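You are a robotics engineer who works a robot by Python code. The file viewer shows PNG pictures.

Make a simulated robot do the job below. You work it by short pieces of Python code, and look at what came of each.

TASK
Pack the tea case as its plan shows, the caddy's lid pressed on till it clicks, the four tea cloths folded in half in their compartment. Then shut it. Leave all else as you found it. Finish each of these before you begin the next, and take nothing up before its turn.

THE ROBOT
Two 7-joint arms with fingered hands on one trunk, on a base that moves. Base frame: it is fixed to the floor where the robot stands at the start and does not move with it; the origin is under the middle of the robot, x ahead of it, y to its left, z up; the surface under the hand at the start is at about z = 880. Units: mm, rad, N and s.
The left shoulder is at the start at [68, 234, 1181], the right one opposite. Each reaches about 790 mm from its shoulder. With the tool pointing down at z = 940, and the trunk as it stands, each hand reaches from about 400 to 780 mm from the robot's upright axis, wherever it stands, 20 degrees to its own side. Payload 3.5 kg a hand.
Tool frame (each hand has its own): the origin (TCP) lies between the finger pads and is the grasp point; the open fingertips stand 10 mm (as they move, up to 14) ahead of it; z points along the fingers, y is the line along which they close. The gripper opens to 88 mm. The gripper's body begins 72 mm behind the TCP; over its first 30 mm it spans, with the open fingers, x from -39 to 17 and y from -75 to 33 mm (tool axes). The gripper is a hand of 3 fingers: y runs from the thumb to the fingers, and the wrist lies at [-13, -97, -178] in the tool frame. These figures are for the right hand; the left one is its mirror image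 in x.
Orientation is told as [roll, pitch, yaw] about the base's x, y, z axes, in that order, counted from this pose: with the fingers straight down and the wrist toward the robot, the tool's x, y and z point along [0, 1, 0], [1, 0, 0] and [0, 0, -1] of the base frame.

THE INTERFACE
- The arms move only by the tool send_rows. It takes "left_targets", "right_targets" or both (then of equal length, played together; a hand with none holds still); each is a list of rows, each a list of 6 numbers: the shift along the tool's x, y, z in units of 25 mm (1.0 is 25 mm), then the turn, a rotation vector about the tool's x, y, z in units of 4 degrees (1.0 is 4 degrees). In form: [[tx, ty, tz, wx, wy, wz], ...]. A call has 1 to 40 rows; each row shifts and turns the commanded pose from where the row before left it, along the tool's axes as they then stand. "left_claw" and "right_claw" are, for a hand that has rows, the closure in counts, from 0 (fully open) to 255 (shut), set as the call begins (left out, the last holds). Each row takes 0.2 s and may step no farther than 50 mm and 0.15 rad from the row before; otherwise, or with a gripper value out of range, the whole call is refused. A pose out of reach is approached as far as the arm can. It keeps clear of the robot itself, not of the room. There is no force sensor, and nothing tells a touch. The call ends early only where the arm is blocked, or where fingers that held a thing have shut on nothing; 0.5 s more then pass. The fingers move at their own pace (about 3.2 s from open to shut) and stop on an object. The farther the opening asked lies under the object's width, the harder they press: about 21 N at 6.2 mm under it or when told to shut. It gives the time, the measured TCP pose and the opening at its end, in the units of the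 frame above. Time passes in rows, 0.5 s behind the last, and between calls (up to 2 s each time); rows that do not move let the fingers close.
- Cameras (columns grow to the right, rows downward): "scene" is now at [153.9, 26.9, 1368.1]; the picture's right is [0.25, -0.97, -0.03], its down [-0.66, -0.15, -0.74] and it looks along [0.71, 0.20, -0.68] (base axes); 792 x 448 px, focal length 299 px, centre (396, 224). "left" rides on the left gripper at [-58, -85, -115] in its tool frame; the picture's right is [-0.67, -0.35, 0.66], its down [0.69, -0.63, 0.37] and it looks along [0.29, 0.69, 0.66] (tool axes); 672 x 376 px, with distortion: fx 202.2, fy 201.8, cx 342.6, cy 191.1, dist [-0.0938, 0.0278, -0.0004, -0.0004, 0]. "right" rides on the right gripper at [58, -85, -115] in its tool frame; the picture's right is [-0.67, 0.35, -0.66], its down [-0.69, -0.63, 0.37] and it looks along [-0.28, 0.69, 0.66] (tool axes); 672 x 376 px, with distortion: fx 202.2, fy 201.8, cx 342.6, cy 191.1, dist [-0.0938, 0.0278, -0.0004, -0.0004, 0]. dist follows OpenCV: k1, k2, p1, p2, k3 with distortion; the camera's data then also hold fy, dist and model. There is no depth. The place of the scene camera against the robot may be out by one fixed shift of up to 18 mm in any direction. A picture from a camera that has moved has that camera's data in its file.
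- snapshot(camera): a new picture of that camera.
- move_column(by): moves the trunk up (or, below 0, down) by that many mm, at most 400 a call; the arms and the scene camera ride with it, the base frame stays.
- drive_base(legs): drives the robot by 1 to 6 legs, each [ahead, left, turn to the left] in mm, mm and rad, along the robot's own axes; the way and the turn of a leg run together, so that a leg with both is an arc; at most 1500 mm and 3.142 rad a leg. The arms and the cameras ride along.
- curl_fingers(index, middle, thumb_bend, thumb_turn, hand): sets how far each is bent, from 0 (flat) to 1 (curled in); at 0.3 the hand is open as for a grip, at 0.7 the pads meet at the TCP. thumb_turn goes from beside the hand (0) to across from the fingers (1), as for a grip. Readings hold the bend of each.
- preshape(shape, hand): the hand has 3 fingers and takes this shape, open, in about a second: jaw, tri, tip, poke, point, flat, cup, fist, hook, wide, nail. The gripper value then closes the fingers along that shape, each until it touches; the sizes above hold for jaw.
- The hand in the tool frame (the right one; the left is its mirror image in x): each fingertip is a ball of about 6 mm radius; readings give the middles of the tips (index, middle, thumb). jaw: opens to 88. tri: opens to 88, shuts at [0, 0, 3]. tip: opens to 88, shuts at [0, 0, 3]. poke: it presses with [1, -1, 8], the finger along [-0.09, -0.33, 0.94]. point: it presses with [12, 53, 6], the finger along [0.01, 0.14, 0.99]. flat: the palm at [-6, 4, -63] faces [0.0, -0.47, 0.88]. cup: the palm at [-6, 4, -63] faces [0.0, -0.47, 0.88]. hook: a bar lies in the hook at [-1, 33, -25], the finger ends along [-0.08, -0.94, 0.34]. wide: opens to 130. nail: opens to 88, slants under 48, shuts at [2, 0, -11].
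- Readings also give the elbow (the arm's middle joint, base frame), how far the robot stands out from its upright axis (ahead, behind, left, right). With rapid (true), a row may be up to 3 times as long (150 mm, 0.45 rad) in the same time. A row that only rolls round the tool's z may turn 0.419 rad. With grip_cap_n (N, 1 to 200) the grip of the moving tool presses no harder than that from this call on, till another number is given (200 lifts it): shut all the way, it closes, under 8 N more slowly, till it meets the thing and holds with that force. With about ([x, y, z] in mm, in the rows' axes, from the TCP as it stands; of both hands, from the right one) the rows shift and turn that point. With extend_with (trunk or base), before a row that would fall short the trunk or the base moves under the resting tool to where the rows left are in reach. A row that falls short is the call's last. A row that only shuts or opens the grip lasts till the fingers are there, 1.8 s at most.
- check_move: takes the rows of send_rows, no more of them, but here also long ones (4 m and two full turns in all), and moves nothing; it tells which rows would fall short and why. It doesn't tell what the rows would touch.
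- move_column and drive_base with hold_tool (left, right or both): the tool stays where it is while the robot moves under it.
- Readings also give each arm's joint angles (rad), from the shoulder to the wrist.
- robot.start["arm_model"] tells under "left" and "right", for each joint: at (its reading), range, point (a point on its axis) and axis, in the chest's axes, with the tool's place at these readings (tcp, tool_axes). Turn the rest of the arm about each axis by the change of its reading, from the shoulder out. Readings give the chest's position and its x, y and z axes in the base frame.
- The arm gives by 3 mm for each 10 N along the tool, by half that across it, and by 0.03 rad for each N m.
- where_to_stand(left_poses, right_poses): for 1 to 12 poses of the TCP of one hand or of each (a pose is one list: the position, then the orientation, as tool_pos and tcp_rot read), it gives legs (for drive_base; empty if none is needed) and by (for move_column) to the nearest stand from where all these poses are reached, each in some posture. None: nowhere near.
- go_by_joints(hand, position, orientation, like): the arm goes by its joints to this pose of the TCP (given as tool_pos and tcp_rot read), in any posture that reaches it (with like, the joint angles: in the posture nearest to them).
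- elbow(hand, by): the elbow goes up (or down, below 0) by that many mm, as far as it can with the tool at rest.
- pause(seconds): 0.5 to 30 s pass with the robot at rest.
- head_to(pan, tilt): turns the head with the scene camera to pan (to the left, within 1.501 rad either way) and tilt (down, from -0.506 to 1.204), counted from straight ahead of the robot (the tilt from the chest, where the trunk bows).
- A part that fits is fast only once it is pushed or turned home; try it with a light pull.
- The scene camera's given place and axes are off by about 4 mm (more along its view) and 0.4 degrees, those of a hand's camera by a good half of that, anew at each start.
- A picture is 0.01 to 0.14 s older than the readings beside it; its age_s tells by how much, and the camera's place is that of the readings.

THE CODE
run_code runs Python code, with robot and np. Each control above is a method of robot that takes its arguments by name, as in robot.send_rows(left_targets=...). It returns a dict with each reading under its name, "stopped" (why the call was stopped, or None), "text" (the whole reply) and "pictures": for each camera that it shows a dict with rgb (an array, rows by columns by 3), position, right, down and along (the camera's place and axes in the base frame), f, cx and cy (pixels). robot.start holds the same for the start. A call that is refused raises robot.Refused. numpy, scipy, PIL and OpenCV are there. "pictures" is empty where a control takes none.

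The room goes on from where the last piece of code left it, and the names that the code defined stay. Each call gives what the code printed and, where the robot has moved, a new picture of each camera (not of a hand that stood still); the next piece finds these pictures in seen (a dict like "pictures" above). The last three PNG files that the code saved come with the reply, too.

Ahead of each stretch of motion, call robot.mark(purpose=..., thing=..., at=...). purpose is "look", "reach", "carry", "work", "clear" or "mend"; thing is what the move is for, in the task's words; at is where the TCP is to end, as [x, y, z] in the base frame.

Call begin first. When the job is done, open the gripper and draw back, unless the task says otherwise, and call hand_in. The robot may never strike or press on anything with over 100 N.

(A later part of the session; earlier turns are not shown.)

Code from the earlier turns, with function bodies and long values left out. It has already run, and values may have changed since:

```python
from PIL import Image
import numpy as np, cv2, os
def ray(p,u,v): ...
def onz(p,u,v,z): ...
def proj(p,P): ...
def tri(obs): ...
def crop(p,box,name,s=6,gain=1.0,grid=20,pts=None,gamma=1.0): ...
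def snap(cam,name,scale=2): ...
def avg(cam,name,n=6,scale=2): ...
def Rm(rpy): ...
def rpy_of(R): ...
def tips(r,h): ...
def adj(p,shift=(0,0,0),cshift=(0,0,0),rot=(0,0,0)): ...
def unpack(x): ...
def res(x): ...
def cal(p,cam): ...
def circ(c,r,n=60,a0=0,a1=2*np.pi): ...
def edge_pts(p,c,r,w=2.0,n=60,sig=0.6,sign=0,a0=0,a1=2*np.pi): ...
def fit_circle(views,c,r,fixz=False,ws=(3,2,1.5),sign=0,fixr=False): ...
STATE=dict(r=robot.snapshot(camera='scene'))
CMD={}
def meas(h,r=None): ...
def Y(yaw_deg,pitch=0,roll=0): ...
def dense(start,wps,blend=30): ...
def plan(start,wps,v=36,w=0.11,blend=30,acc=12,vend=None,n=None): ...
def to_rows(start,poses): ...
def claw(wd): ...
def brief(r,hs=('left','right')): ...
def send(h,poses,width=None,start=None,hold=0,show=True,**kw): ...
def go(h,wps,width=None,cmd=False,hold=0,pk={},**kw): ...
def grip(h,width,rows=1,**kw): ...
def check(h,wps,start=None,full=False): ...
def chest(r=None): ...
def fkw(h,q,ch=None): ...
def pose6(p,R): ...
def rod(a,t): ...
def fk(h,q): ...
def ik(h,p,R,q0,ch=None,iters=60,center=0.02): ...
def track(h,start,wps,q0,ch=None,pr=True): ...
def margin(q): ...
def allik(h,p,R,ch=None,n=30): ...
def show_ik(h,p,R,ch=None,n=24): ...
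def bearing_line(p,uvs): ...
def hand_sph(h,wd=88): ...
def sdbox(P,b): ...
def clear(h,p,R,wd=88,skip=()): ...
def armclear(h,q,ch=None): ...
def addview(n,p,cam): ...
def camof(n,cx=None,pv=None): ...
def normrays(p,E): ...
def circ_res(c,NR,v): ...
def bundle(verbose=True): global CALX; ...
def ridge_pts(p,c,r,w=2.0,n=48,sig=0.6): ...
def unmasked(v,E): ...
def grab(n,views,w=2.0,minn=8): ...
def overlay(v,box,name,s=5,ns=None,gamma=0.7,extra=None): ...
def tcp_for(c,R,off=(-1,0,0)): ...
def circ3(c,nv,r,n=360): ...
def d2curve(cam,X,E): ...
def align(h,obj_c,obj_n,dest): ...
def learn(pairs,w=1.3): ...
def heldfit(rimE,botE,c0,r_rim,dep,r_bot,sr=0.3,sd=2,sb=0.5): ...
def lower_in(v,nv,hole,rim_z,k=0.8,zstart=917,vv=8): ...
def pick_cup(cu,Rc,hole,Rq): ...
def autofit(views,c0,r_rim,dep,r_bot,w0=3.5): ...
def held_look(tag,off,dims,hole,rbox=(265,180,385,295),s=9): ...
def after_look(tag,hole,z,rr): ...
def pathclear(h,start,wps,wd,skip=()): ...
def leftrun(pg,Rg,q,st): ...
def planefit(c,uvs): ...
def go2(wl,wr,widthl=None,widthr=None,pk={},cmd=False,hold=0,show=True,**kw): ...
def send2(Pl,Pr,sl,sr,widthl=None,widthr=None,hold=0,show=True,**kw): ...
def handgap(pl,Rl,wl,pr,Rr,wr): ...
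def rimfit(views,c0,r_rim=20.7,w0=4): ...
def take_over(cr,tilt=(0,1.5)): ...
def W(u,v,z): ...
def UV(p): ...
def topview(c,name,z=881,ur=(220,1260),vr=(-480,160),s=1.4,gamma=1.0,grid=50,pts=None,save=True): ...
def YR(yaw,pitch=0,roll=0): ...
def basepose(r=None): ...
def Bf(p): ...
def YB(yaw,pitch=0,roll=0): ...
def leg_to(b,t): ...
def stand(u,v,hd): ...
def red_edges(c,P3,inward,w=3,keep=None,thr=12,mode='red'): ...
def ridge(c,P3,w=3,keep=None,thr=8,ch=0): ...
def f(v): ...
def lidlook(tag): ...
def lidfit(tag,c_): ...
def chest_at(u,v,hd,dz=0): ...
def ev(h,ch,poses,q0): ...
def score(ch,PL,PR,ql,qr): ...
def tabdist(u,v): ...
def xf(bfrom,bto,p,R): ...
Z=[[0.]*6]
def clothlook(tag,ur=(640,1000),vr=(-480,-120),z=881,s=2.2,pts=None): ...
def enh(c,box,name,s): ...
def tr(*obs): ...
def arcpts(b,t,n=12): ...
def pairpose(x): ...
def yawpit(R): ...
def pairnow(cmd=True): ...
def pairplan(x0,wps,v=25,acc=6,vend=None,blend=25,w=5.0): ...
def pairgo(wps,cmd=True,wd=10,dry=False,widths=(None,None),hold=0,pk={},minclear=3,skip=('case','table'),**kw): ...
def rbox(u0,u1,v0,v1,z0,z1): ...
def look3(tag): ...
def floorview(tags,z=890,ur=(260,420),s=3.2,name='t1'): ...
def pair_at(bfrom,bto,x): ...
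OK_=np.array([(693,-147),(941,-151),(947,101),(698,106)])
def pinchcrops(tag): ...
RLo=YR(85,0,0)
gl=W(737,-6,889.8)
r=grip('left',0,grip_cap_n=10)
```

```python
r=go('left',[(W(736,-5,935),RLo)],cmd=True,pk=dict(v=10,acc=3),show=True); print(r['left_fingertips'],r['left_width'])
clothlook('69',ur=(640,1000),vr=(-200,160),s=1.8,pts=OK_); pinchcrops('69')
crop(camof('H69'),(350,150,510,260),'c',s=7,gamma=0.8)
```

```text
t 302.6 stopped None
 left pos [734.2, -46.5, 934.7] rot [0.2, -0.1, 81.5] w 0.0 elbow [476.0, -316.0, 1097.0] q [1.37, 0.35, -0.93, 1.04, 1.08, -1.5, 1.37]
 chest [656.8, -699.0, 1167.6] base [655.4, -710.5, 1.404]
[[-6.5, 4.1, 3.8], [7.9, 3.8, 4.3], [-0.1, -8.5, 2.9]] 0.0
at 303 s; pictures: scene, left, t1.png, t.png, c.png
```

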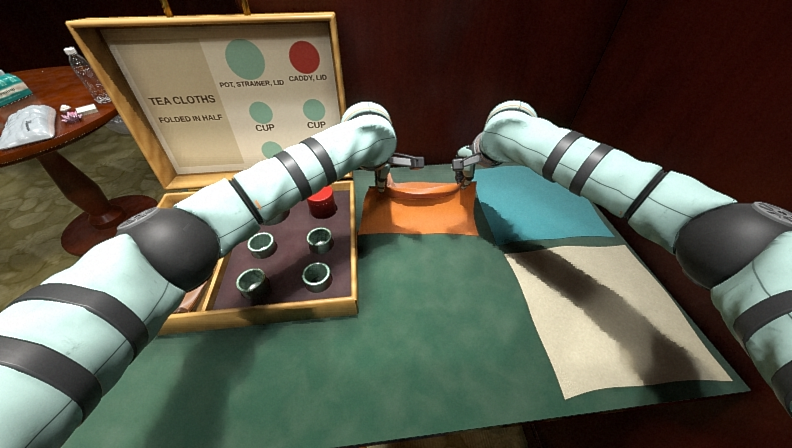

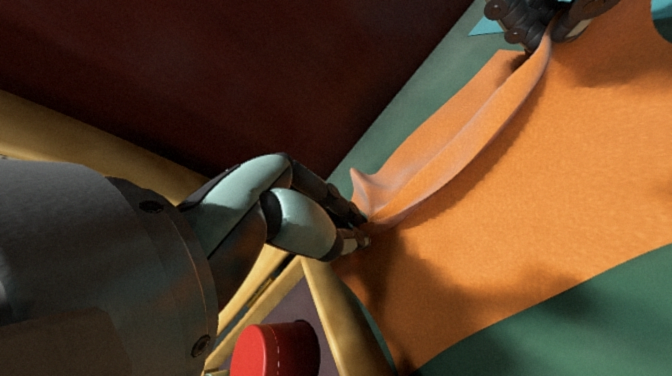

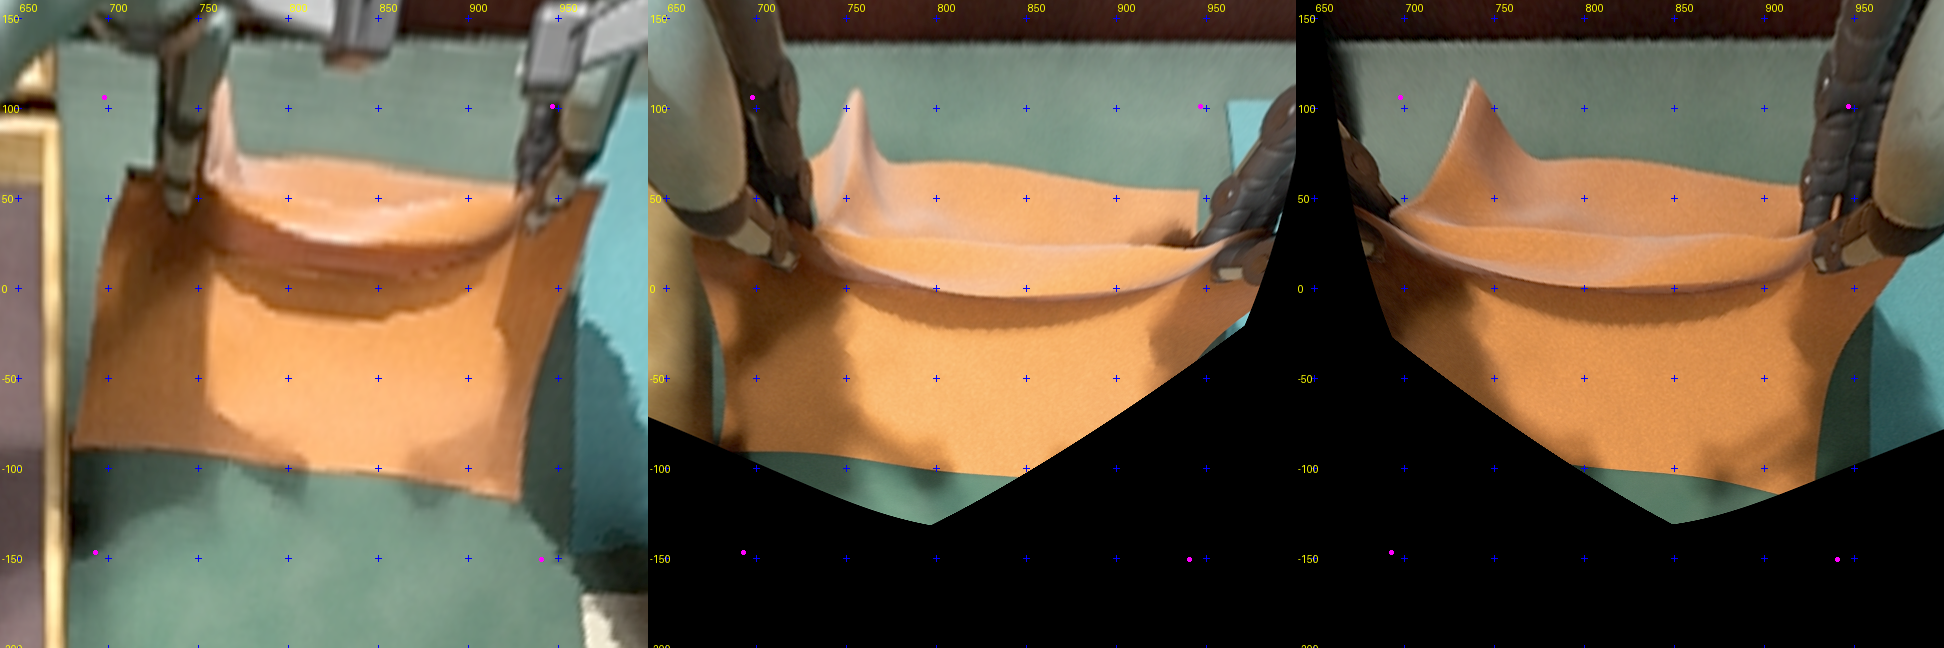

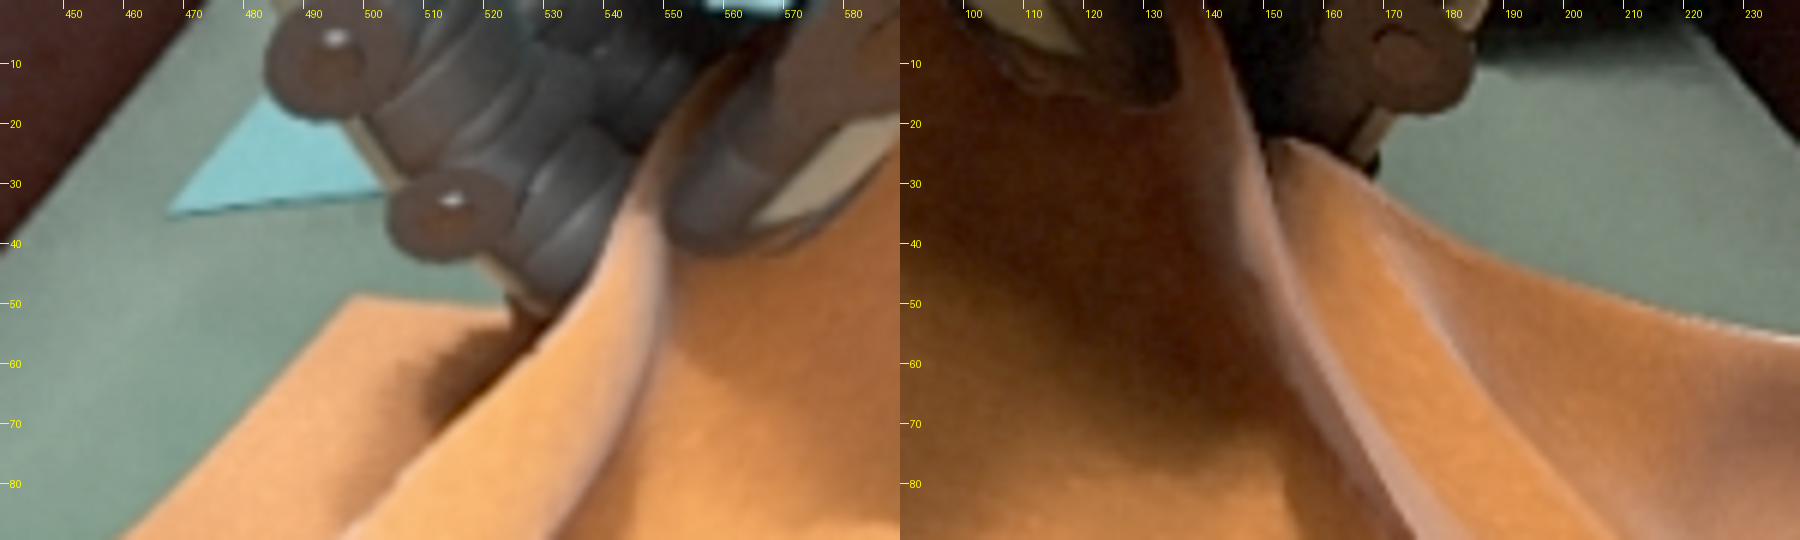

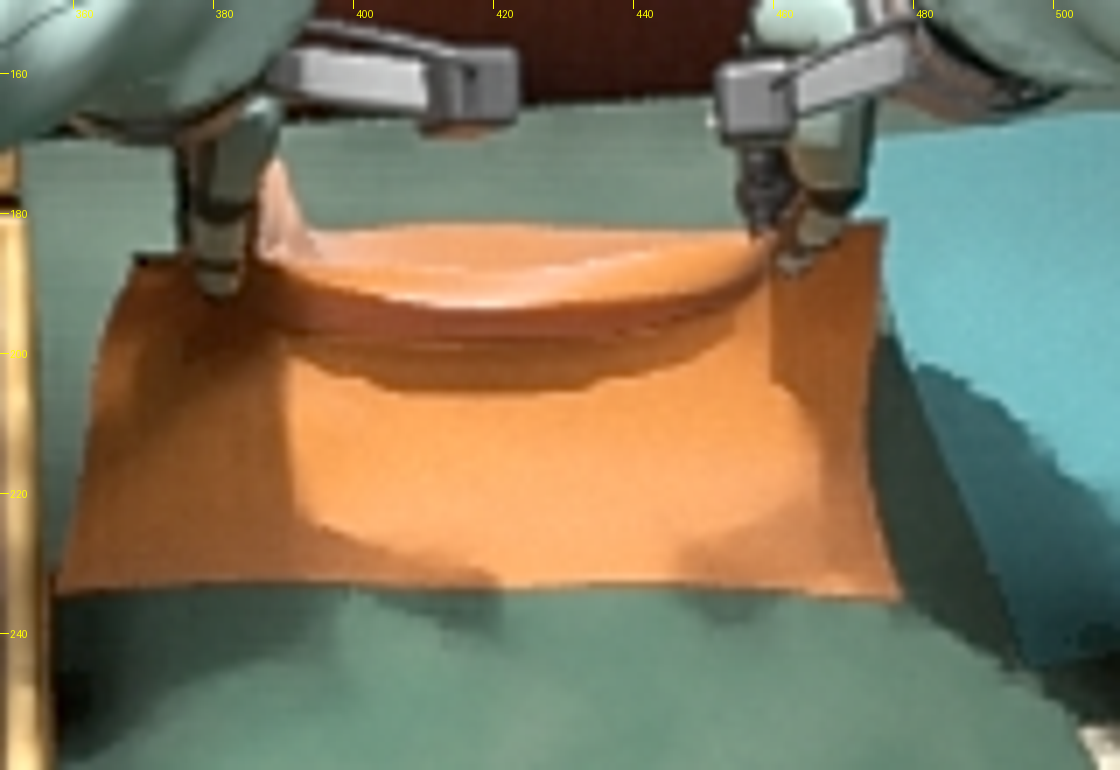

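```python
robot.mark(purpose='carry',thing="tea cloth (orange)",at=[float(x) for x in W(913,-25,1090)])
CMD['right']=meas('right'); print(pairnow().round(1))
r=pairgo([(825,-9,1010,88.5,178,-4,6,-5,0,30),(826,-25,1090,88.5,179,-4,6,-15,0)],pk=dict(v=20,acc=5))
for h in('left','right'): print(h,r[h+'_fingertips'],r[h+'_width'])
look3('70')
crop(camof('H70'),(330,80,560,240),'c',s=5,gamma=0.6)
crop(camof('L70'),(300,0,672,340),'c2',s=3,gamma=0.6); crop(camof('R70'),(0,0,380,340),'c3',s=3,gamma=0.6)
```

```text
[824.3  -8.  932.6  88.1 176.8  -3.1   5.9  -0.    4.9]
rows 12 gap 27 {'lid': 35.4, 'w_rear': 50.5}
every row is in reach
t 305.4 stopped None
 left pos [734.6, -64.5, 1090.1] rot [0.1, -14.8, 81.2] w 0.0 elbow [446.0, -304.0, 1148.0] q [1.49, 0.5, -0.86, 1.41, 1.11, -1.78, 1.59]
 right pos [912.5, -79.9, 1090.8] rot [0.0, -14.9, 91.1] w 3.4 elbow [1091.0, -449.0, 1173.0] q [1.43, 0.91, -0.93, 1.53, 1.29, -1.33, 1.16]
 chest [656.9, -699.2, 1166.8] base [655.4, -710.5, 1.404]
left [[-6.5, 4.1, 3.8], [7.9, 3.8, 4.3], [-0.1, -8.5, 2.9]] 0.0
right [[6.4, 4.9, 2.8], [-9.3, 4.3, 2.2], [0.5, -5.1, 1.5]] 3.4
at 307 s; pictures: scene, right, left, c.png, c2.png, c3.png
```

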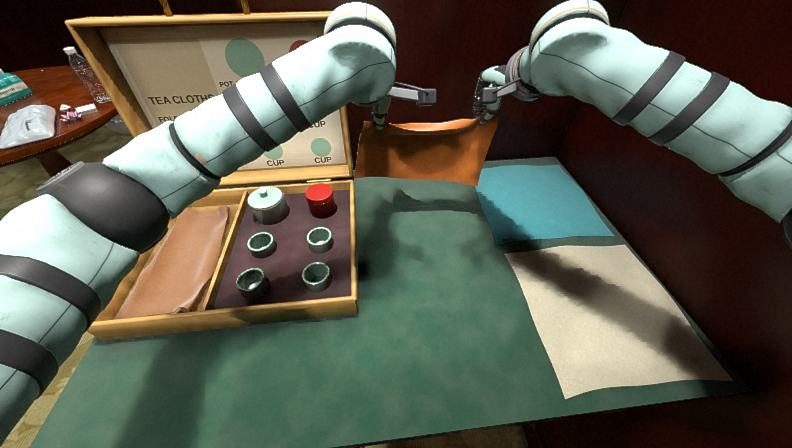

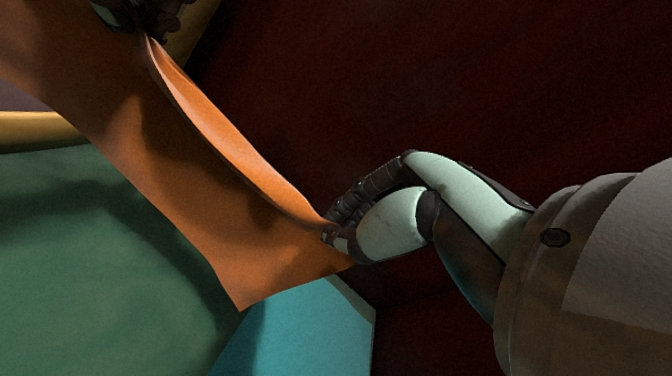

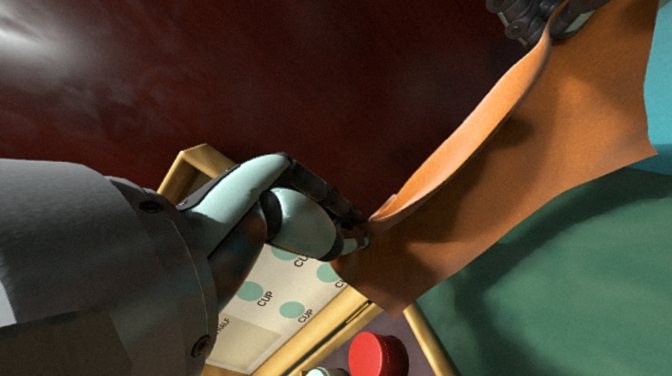

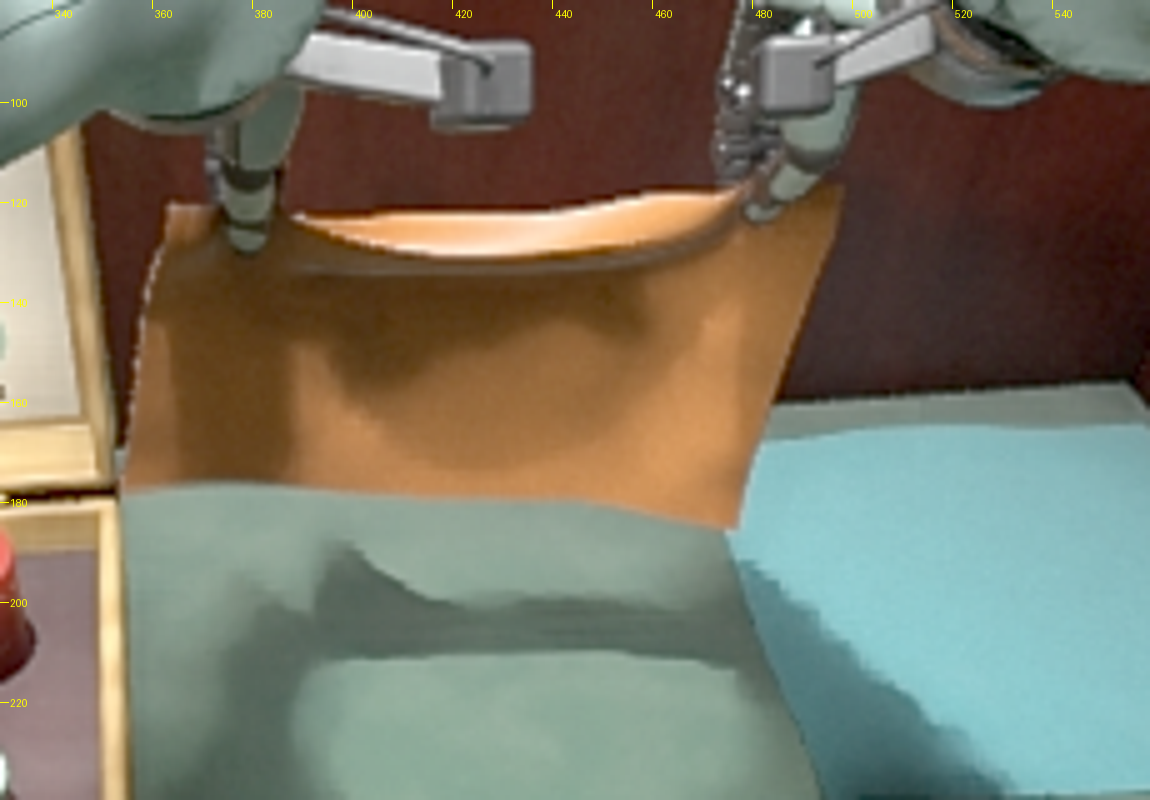

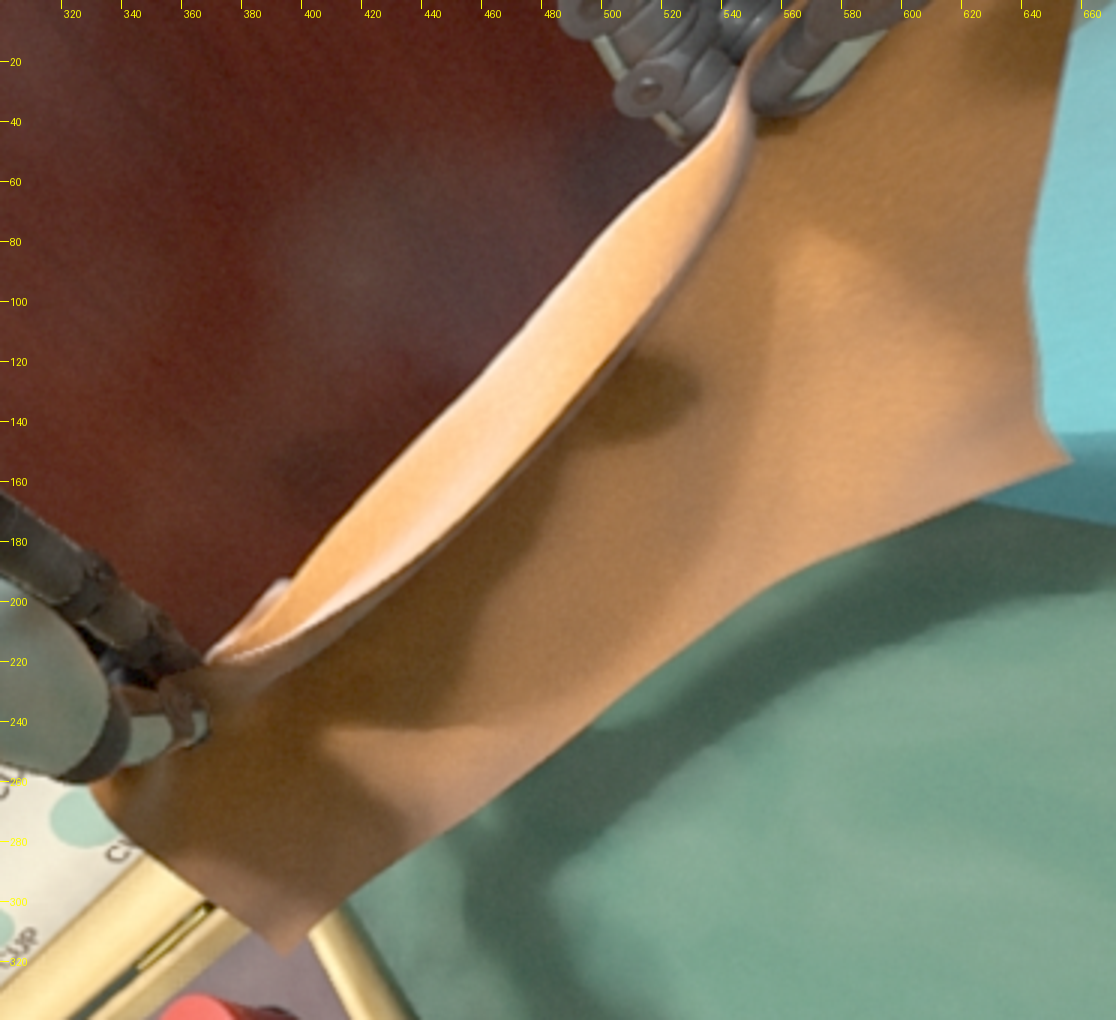

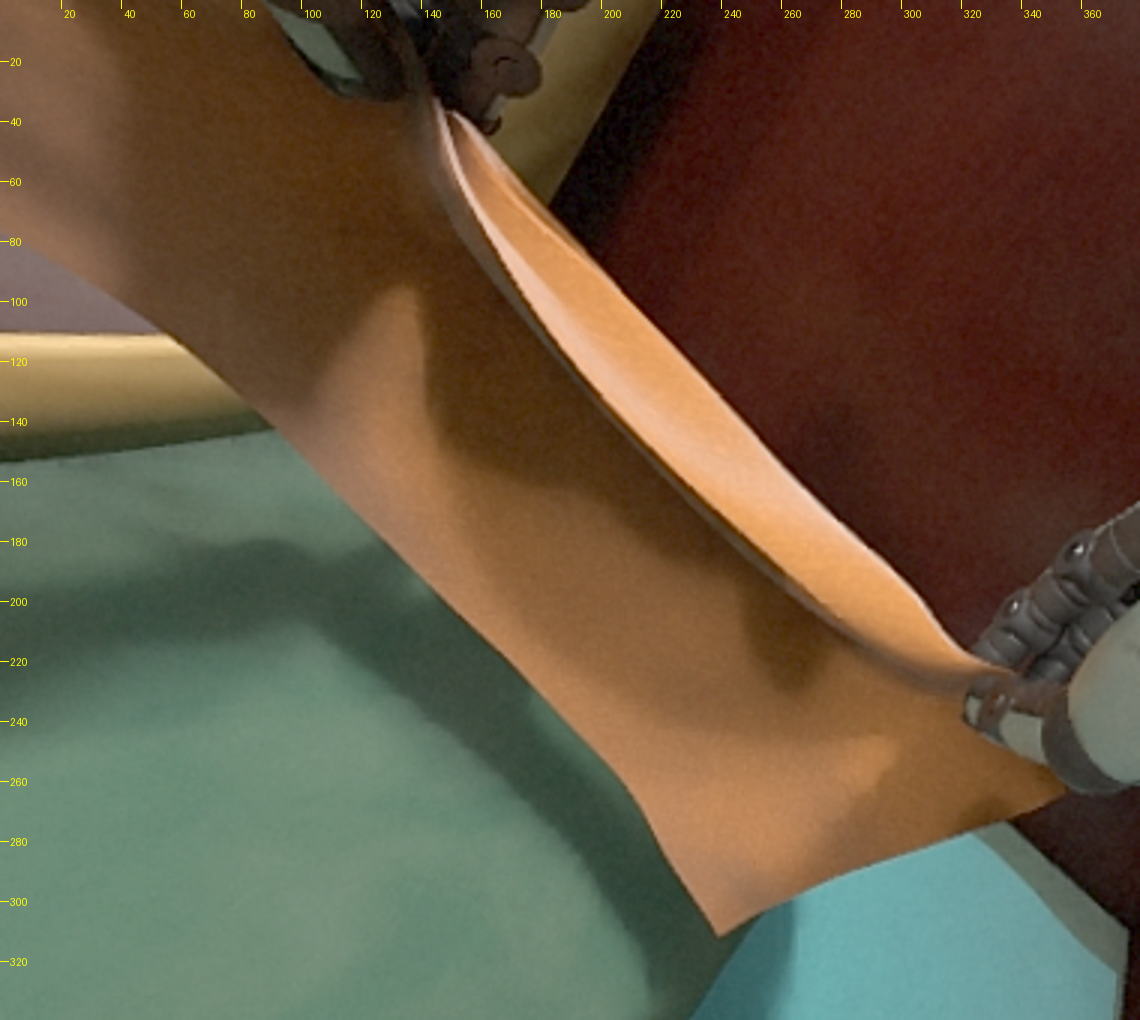

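```python
print('near-left',tr(('H70',354,178.5),('L70',394,317)))
print('near-right',tr(('H70',477,185.5),('L70',657,153),('R70',239,312)))
print('crest-right',tr(('H70',498,116.5),('R70',356,263)))
Q2=(-30,-545,30); bQ=stand(*Q2)
A_=arcpts(basepose(),bQ,14); print([round(tabdist(*UV(np.r_[p[:2],0])[:2])) for p in A_])
print([UV(xf(basepose(),p,W(690,-25,975),np.eye(3))[0])[:2].round().tolist() for p in A_])
```

```text
near-left (array([683.7, -37.4, 985.3]), [0.3, 0.3])
near-right (array([927.3, -57.2, 962. ]), [0.1, 0.5, 0.4])
crest-right (array([ 935.8,  -50. , 1102.9]), [1.8, 1.8])
[229, 244, 255, 262, 264, 263, 257, 246, 234, 231, 238, 254, 279, 309]
[[690.0, -25.0], [680.0, -41.0], [669.0, -57.0], [656.0, -72.0], [643.0, -86.0], [628.0, -98.0], [613.0, -110.0], [597.0, -121.0], [580.0, -130.0], [563.0, -138.0], [545.0, -145.0], [527.0, -151.0], [508.0, -155.0], [489.0, -158.0]]
at 307 s; pictures: none, as the robot has not moved
```

```python
robot.mark(purpose='carry',thing="tea cloth (orange)",at=[float(x) for x in W(462,-208,1070)])
r=robot.drive_base(legs=[leg_to(basepose(),bQ)]); STATE['r']=r; print(r['stopped'],basepose(),bQ)
print(pairnow(False).round(1),r['left_width'],r['right_width'])
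r=pairgo([(470,-135,1094,5,179,-3,12,-17,-14,30),(452,-119,1085,2,179,-1,14,-18,-22,10),(452,-119,1055,2,179,-1,14,-18,-22)],cmd=False,pk=dict(v=22,acc=4,vend=2))
print(r['left_fingertips'],r['right_fingertips'])
look3('71')
crop(camof('H71'),(240,120,440,320),'c',s=6,gamma=0.6)
crop(camof('L71'),(300,0,672,340),'c2',s=3,gamma=0.6); crop(camof('R71'),(0,0,380,340),'c3',s=3,gamma=0.6)
```

```text
None [ -58.8   -543.1      0.458] [ -60.849 -542.423    0.467]
[ 573.8 -274.1 1089.4   34.1  178.8   -3.8    6.1  -14.8   -0.2] 0.0 3.4
rows 20 gap 35 {'lid': 38.2}
every row is in reach
t 316.2 stopped None
 left pos [445.9, -54.3, 1044.0] rot [-0.1, -17.8, -2.0] w 0.0 elbow [22.0, -35.0, 1102.0] q [1.11, 0.92, -0.58, 1.44, 1.45, -1.11, 0.4]
 right pos [441.8, -233.1, 1066.4] rot [-0.2, -18.1, 12.8] w 3.4 elbow [361.0, -560.0, 1182.0] q [1.68, 0.33, -1.18, 1.43, 1.31, -2.12, 2.28]
 chest [-50.6, -535.3, 1165.9] base [-58.6, -543.2, 0.458]
[[-6.5, 4.1, 3.8], [7.9, 3.8, 4.3], [-0.1, -8.5, 2.9]] [[6.4, 4.9, 2.8], [-9.3, 4.3, 2.2], [1.2, -4.6, 1.0]]
at 316 s; pictures: scene, right, left, c.png, c2.png, c3.png
```

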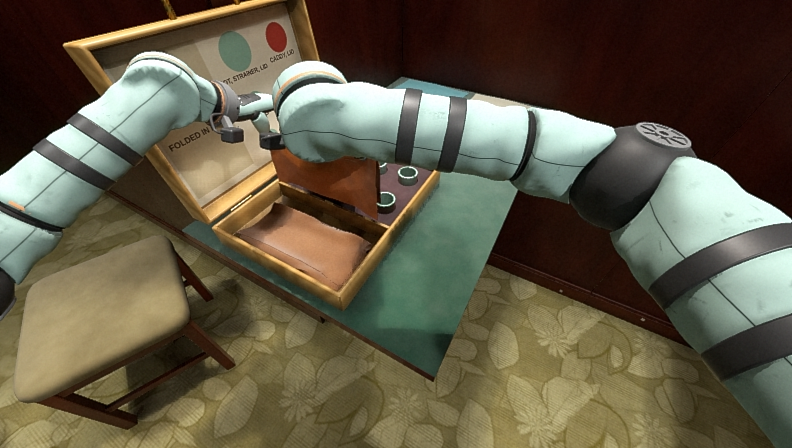

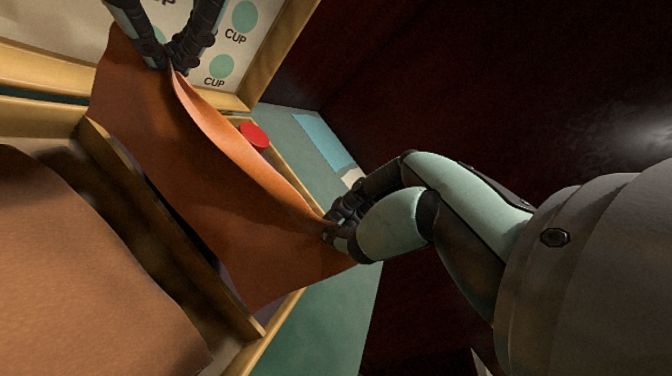

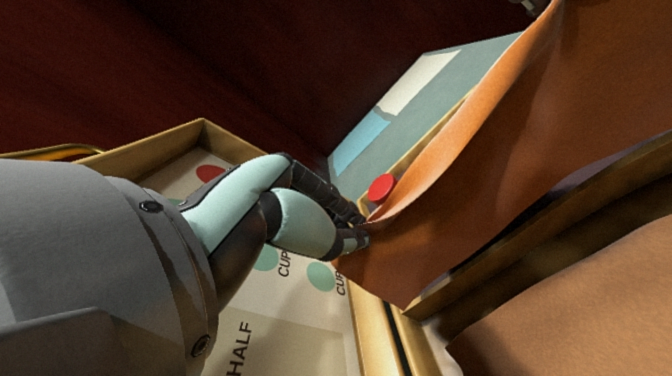

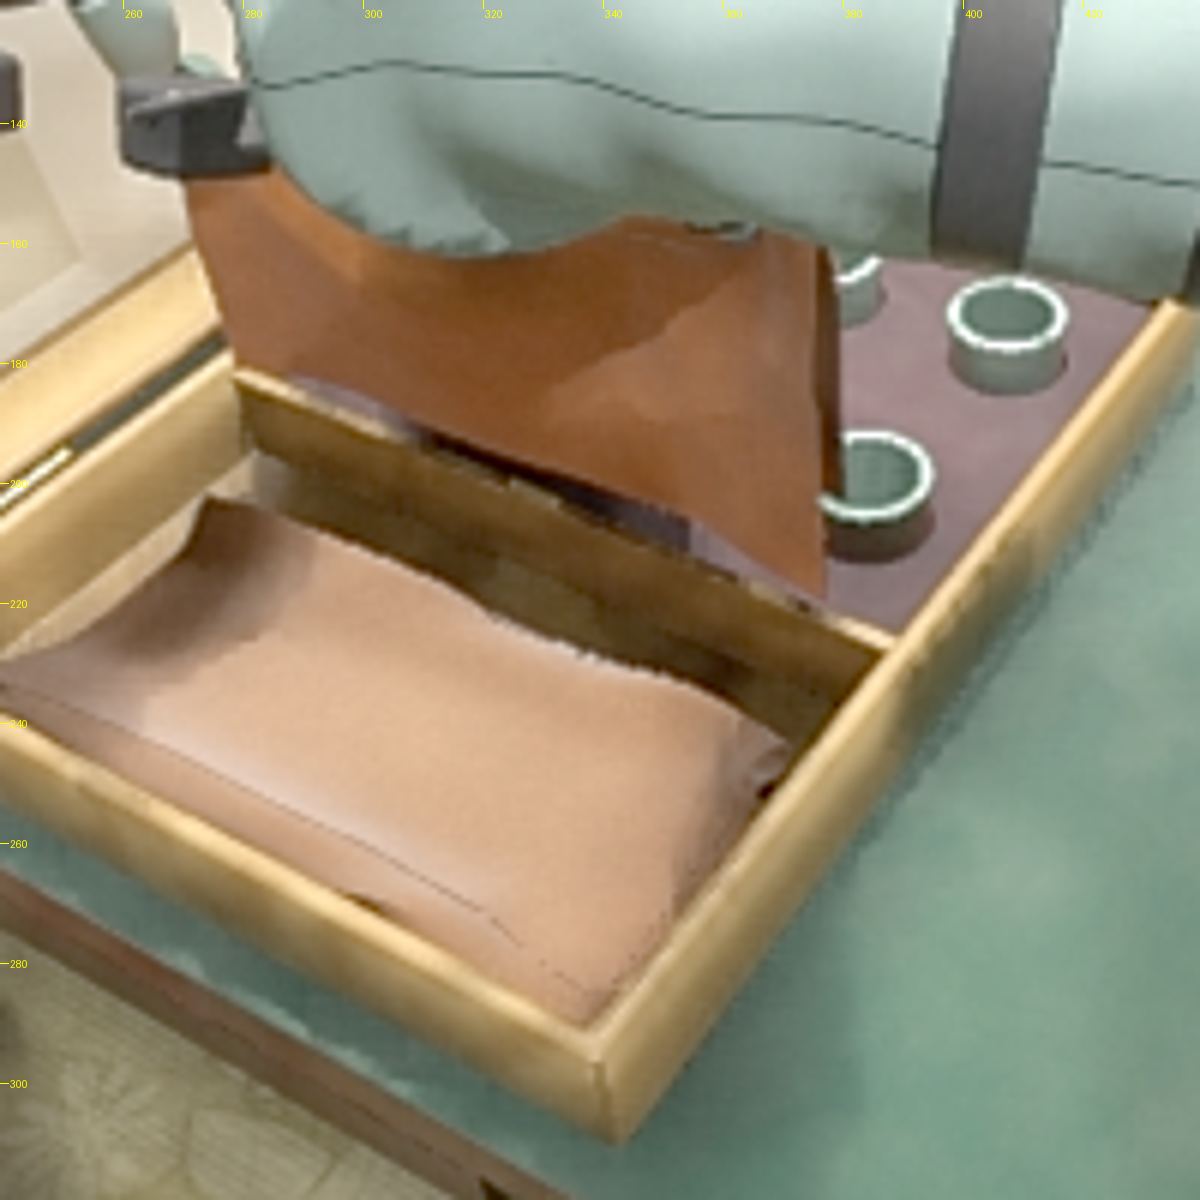

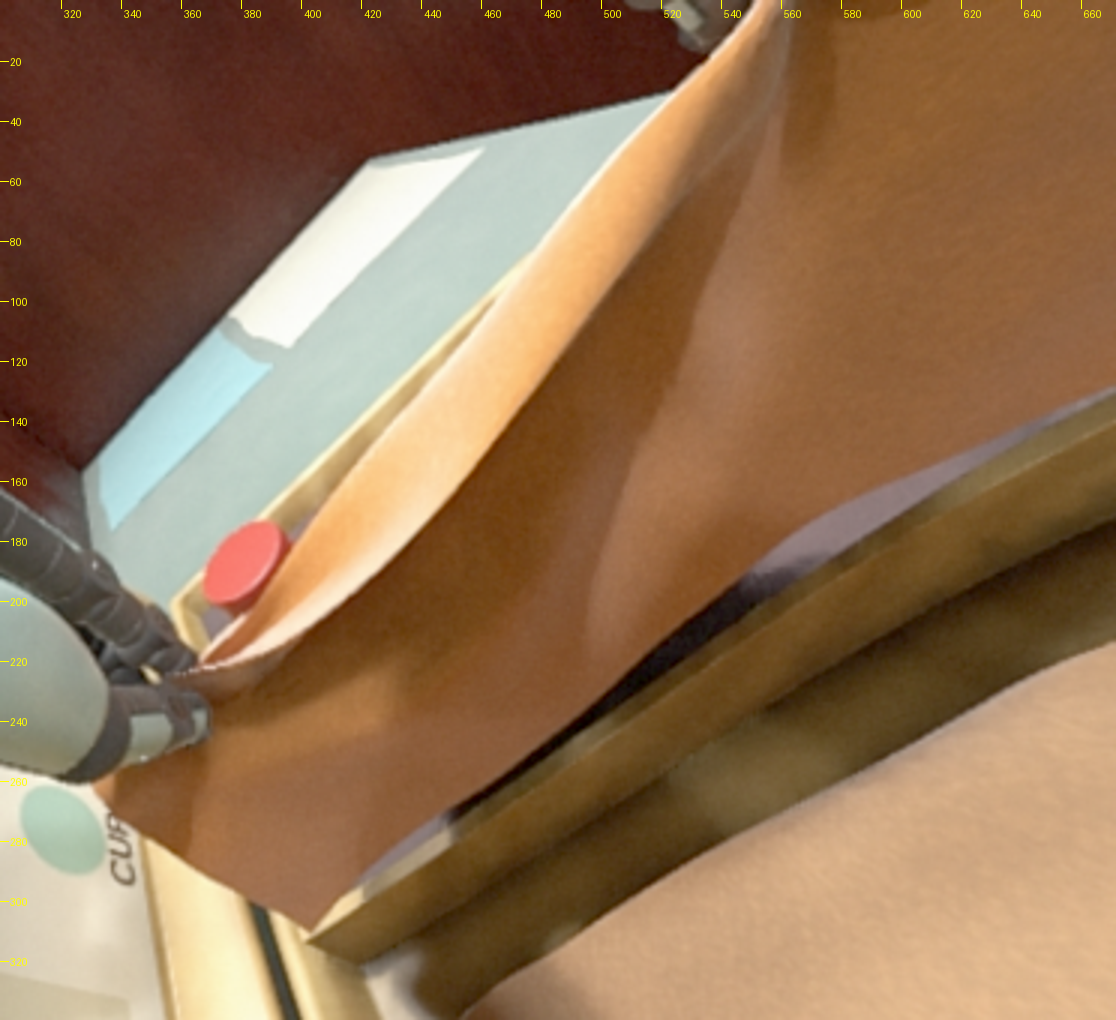

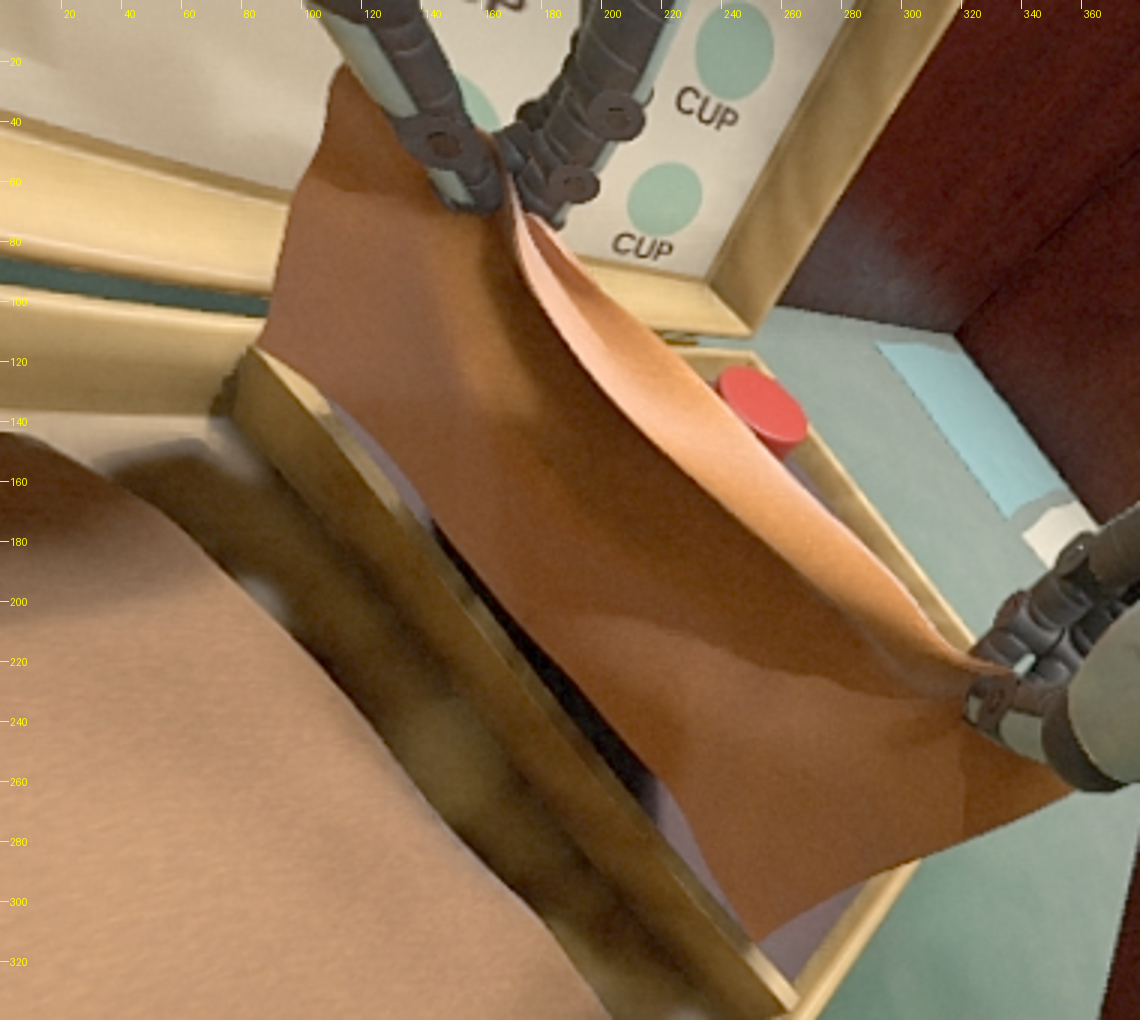

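```python
print('near-left',tr(('H71',279,180.5),('L71',403,310),('R71',86,115)))
print('near-right',tr(('H71',377,219),('R71',251,313)))
for z in (955,965,975): print('far-right',z,UV(onz(camof('H71'),379.5,202,z)).round(1))
print('pink left fold corner',tr(('H71',274,202),('L71',446,345)))
print('divider top left',tr(('H71',279,181.5),('L71',402,313),('R71',83,115)))
print('divider top right',tr(('H71',387,227.5),('R71',263,337)))
```

```text
near-left (array([435.5,  10.2, 938.6]), [1.3, 1.9, 0.6])
near-right (array([ 445.5, -232.7,  933.5]), [1.2, 1.2])
far-right 955 [ 470.7 -224.6  955. ]
far-right 965 [ 461.5 -230.7  965. ]
far-right 975 [ 452.3 -236.8  975. ]
pink left fold corner (array([397.8,  -5.9, 914.7]), [0.8, 0.8])
divider top left (array([437.2,  15.5, 932.3]), [2.2, 2.4, 0.5])
divider top right (array([ 440.1, -258.8,  929.6]), [0.2, 0.2])
at 316 s; pictures: none, as the robot has not moved
```

```python
robot.mark(purpose='work',thing="tea cloth (orange)",at=[float(x) for x in W(336,-210,920)])
r=pairgo([(443,-126,1054,0,179,-1,14,-18,-23,5),(444,-126,1014,0,179,-1,14,-18,-26)],pk=dict(v=10,acc=3,vend=3),show=False)
look3('72a')
r=pairgo([(422,-125,1000,0,179,-1,14,-18,-22,8),(389,-123,976,0,179,-1,14,-17,-16)],pk=dict(v=14,acc=12,vend=5))
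look3('72')
ims=[]
for k in('H72a','H72'):
    crop(camof(k),(260,140,420,300),'t',s=6,gamma=0.6); ims.append(np.array(Image.open('t.png')))
Image.fromarray(np.hstack(ims)).save('t.png')
crop(camof('L72a'),(300,0,672,376),'c2',s=2,gamma=0.6); crop(camof('R72a'),(0,0,380,376),'c3',s=2,gamma=0.6)
```

```text
rows 8 gap 51 {'lid': 34.6, 'pot': 25.3}
every row is in reach
rows 7 gap 49 {'lid': 31.6, 'pot': 26.3, 'w_div': 52.0, 'w_rear': 55.5}
every row is in reach
t 320.3 stopped None
 left pos [385.7, -54.7, 967.9] rot [-0.2, -17.3, -4.1] w 0.0 elbow [-44.0, -23.0, 1065.0] q [0.84, 1.01, -0.54, 1.64, 1.4, -0.96, 0.34]
 right pos [375.2, -233.5, 984.4] rot [0.0, -17.2, 10.6] w 3.4 elbow [345.0, -541.0, 1138.0] q [1.58, 0.21, -1.3, 1.52, 1.34, -2.28, 2.61]
 chest [-51.3, -535.0, 1165.8] base [-58.6, -543.2, 0.458]
at 320 s; pictures: scene, right, left, t.png, c2.png, c3.png
```

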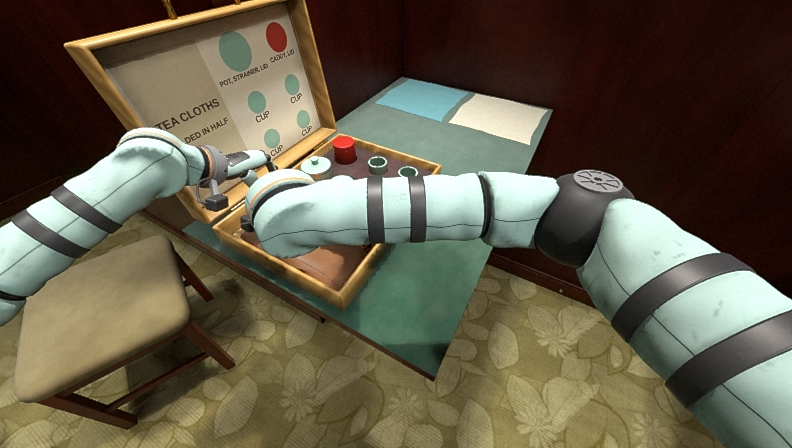

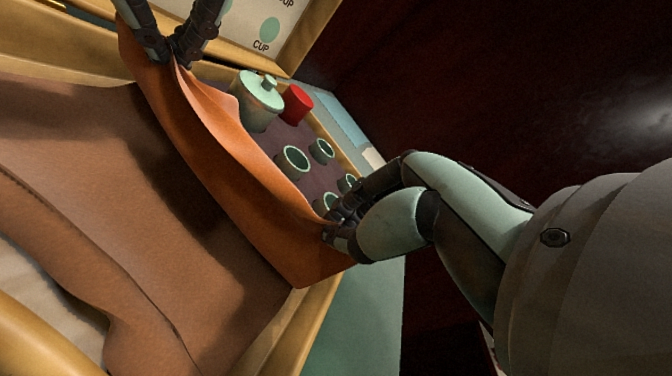

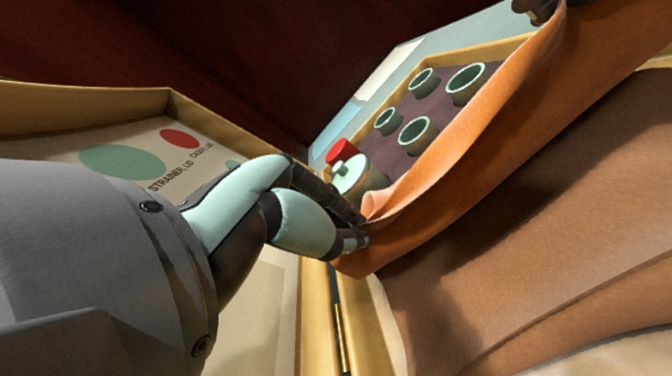

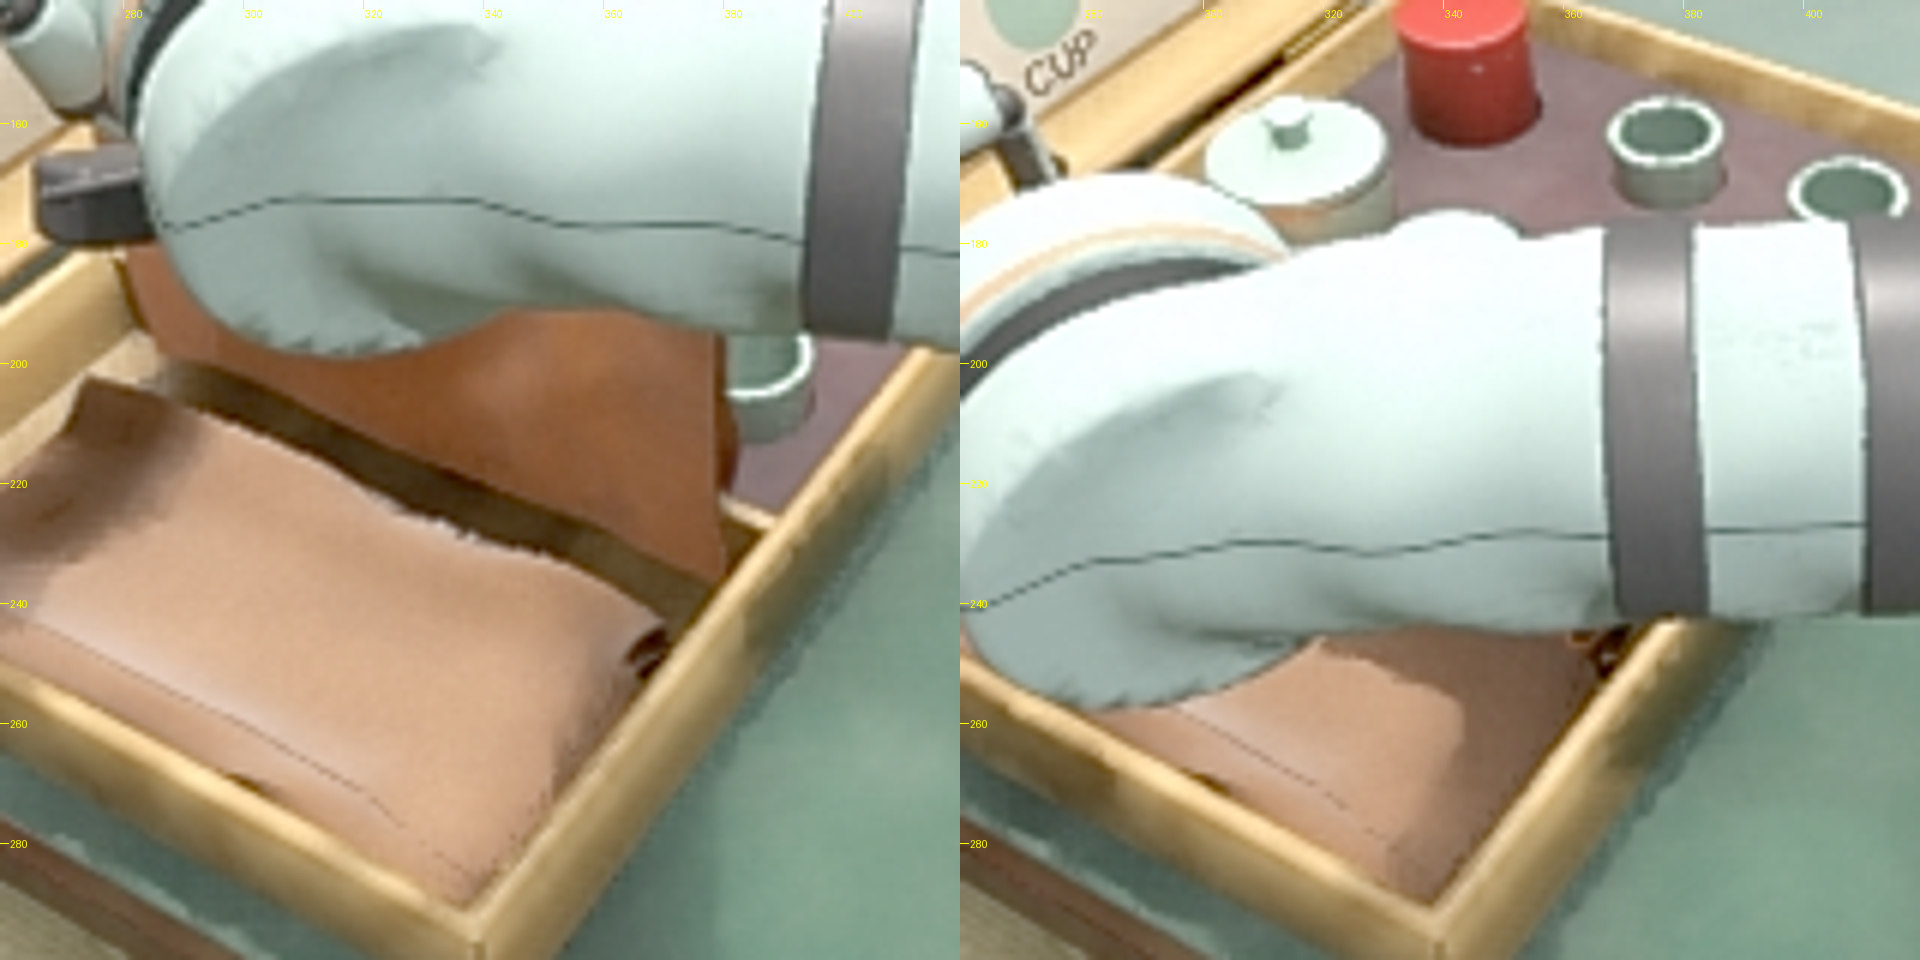

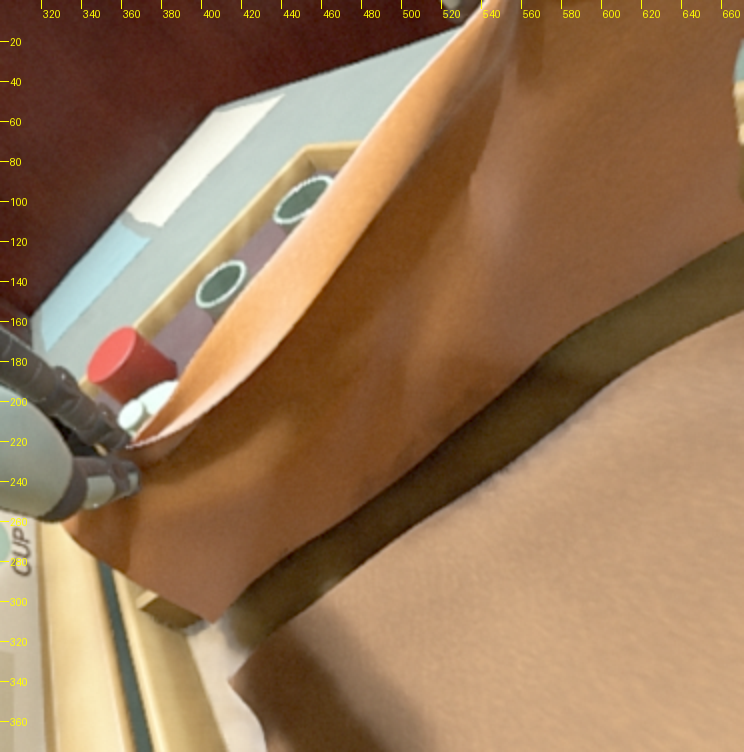

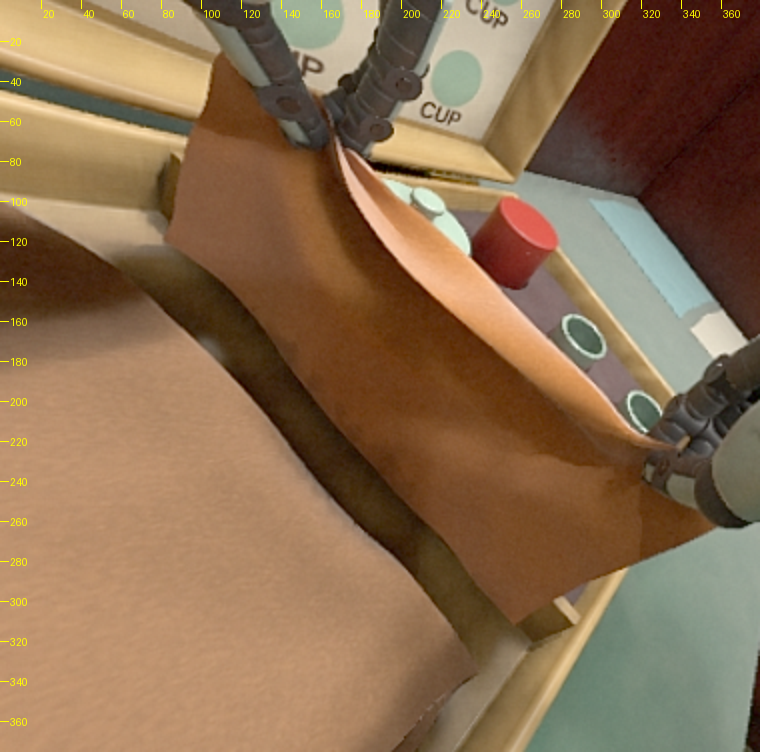

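```python
r=pairgo([(364,-122,951,0,179,-1,14,-16,-9,15),(339,-121,924,0,179,-1,14,-14,0)],pk=dict(v=10,acc=4,vend=3))
look3('73'); floorview(['H73','L73','R73'],z=905,ur=(270,480),s=2.8)
crop(camof('L73'),(250,0,672,376),'c2',s=3,gamma=0.6); crop(camof('R73'),(0,0,422,376),'c3',s=3,gamma=0.6)
```

```text
rows 10 gap 47 {'lid': 31.4, 'w_near': 26.2, 'w_div': 53.2, 'w_front': 38.0, 'w_rear': 39.2}
every row is in reach
t 322.8 stopped None
 left pos [335.9, -50.4, 923.7] rot [-0.3, -14.5, -4.0] w 0.0 elbow [-90.0, -20.0, 1056.0] q [0.67, 1.09, -0.52, 1.75, 1.38, -0.9, 0.33]
 right pos [326.2, -229.0, 924.3] rot [-0.1, -14.5, 10.7] w 3.4 elbow [322.0, -524.0, 1102.0] q [1.5, 0.09, -1.37, 1.49, 1.33, -2.31, 2.72]
 chest [-51.6, -535.0, 1165.8] base [-58.6, -543.2, 0.458]
at 323 s; pictures: scene, right, left, t1.png, c2.png, c3.png
```

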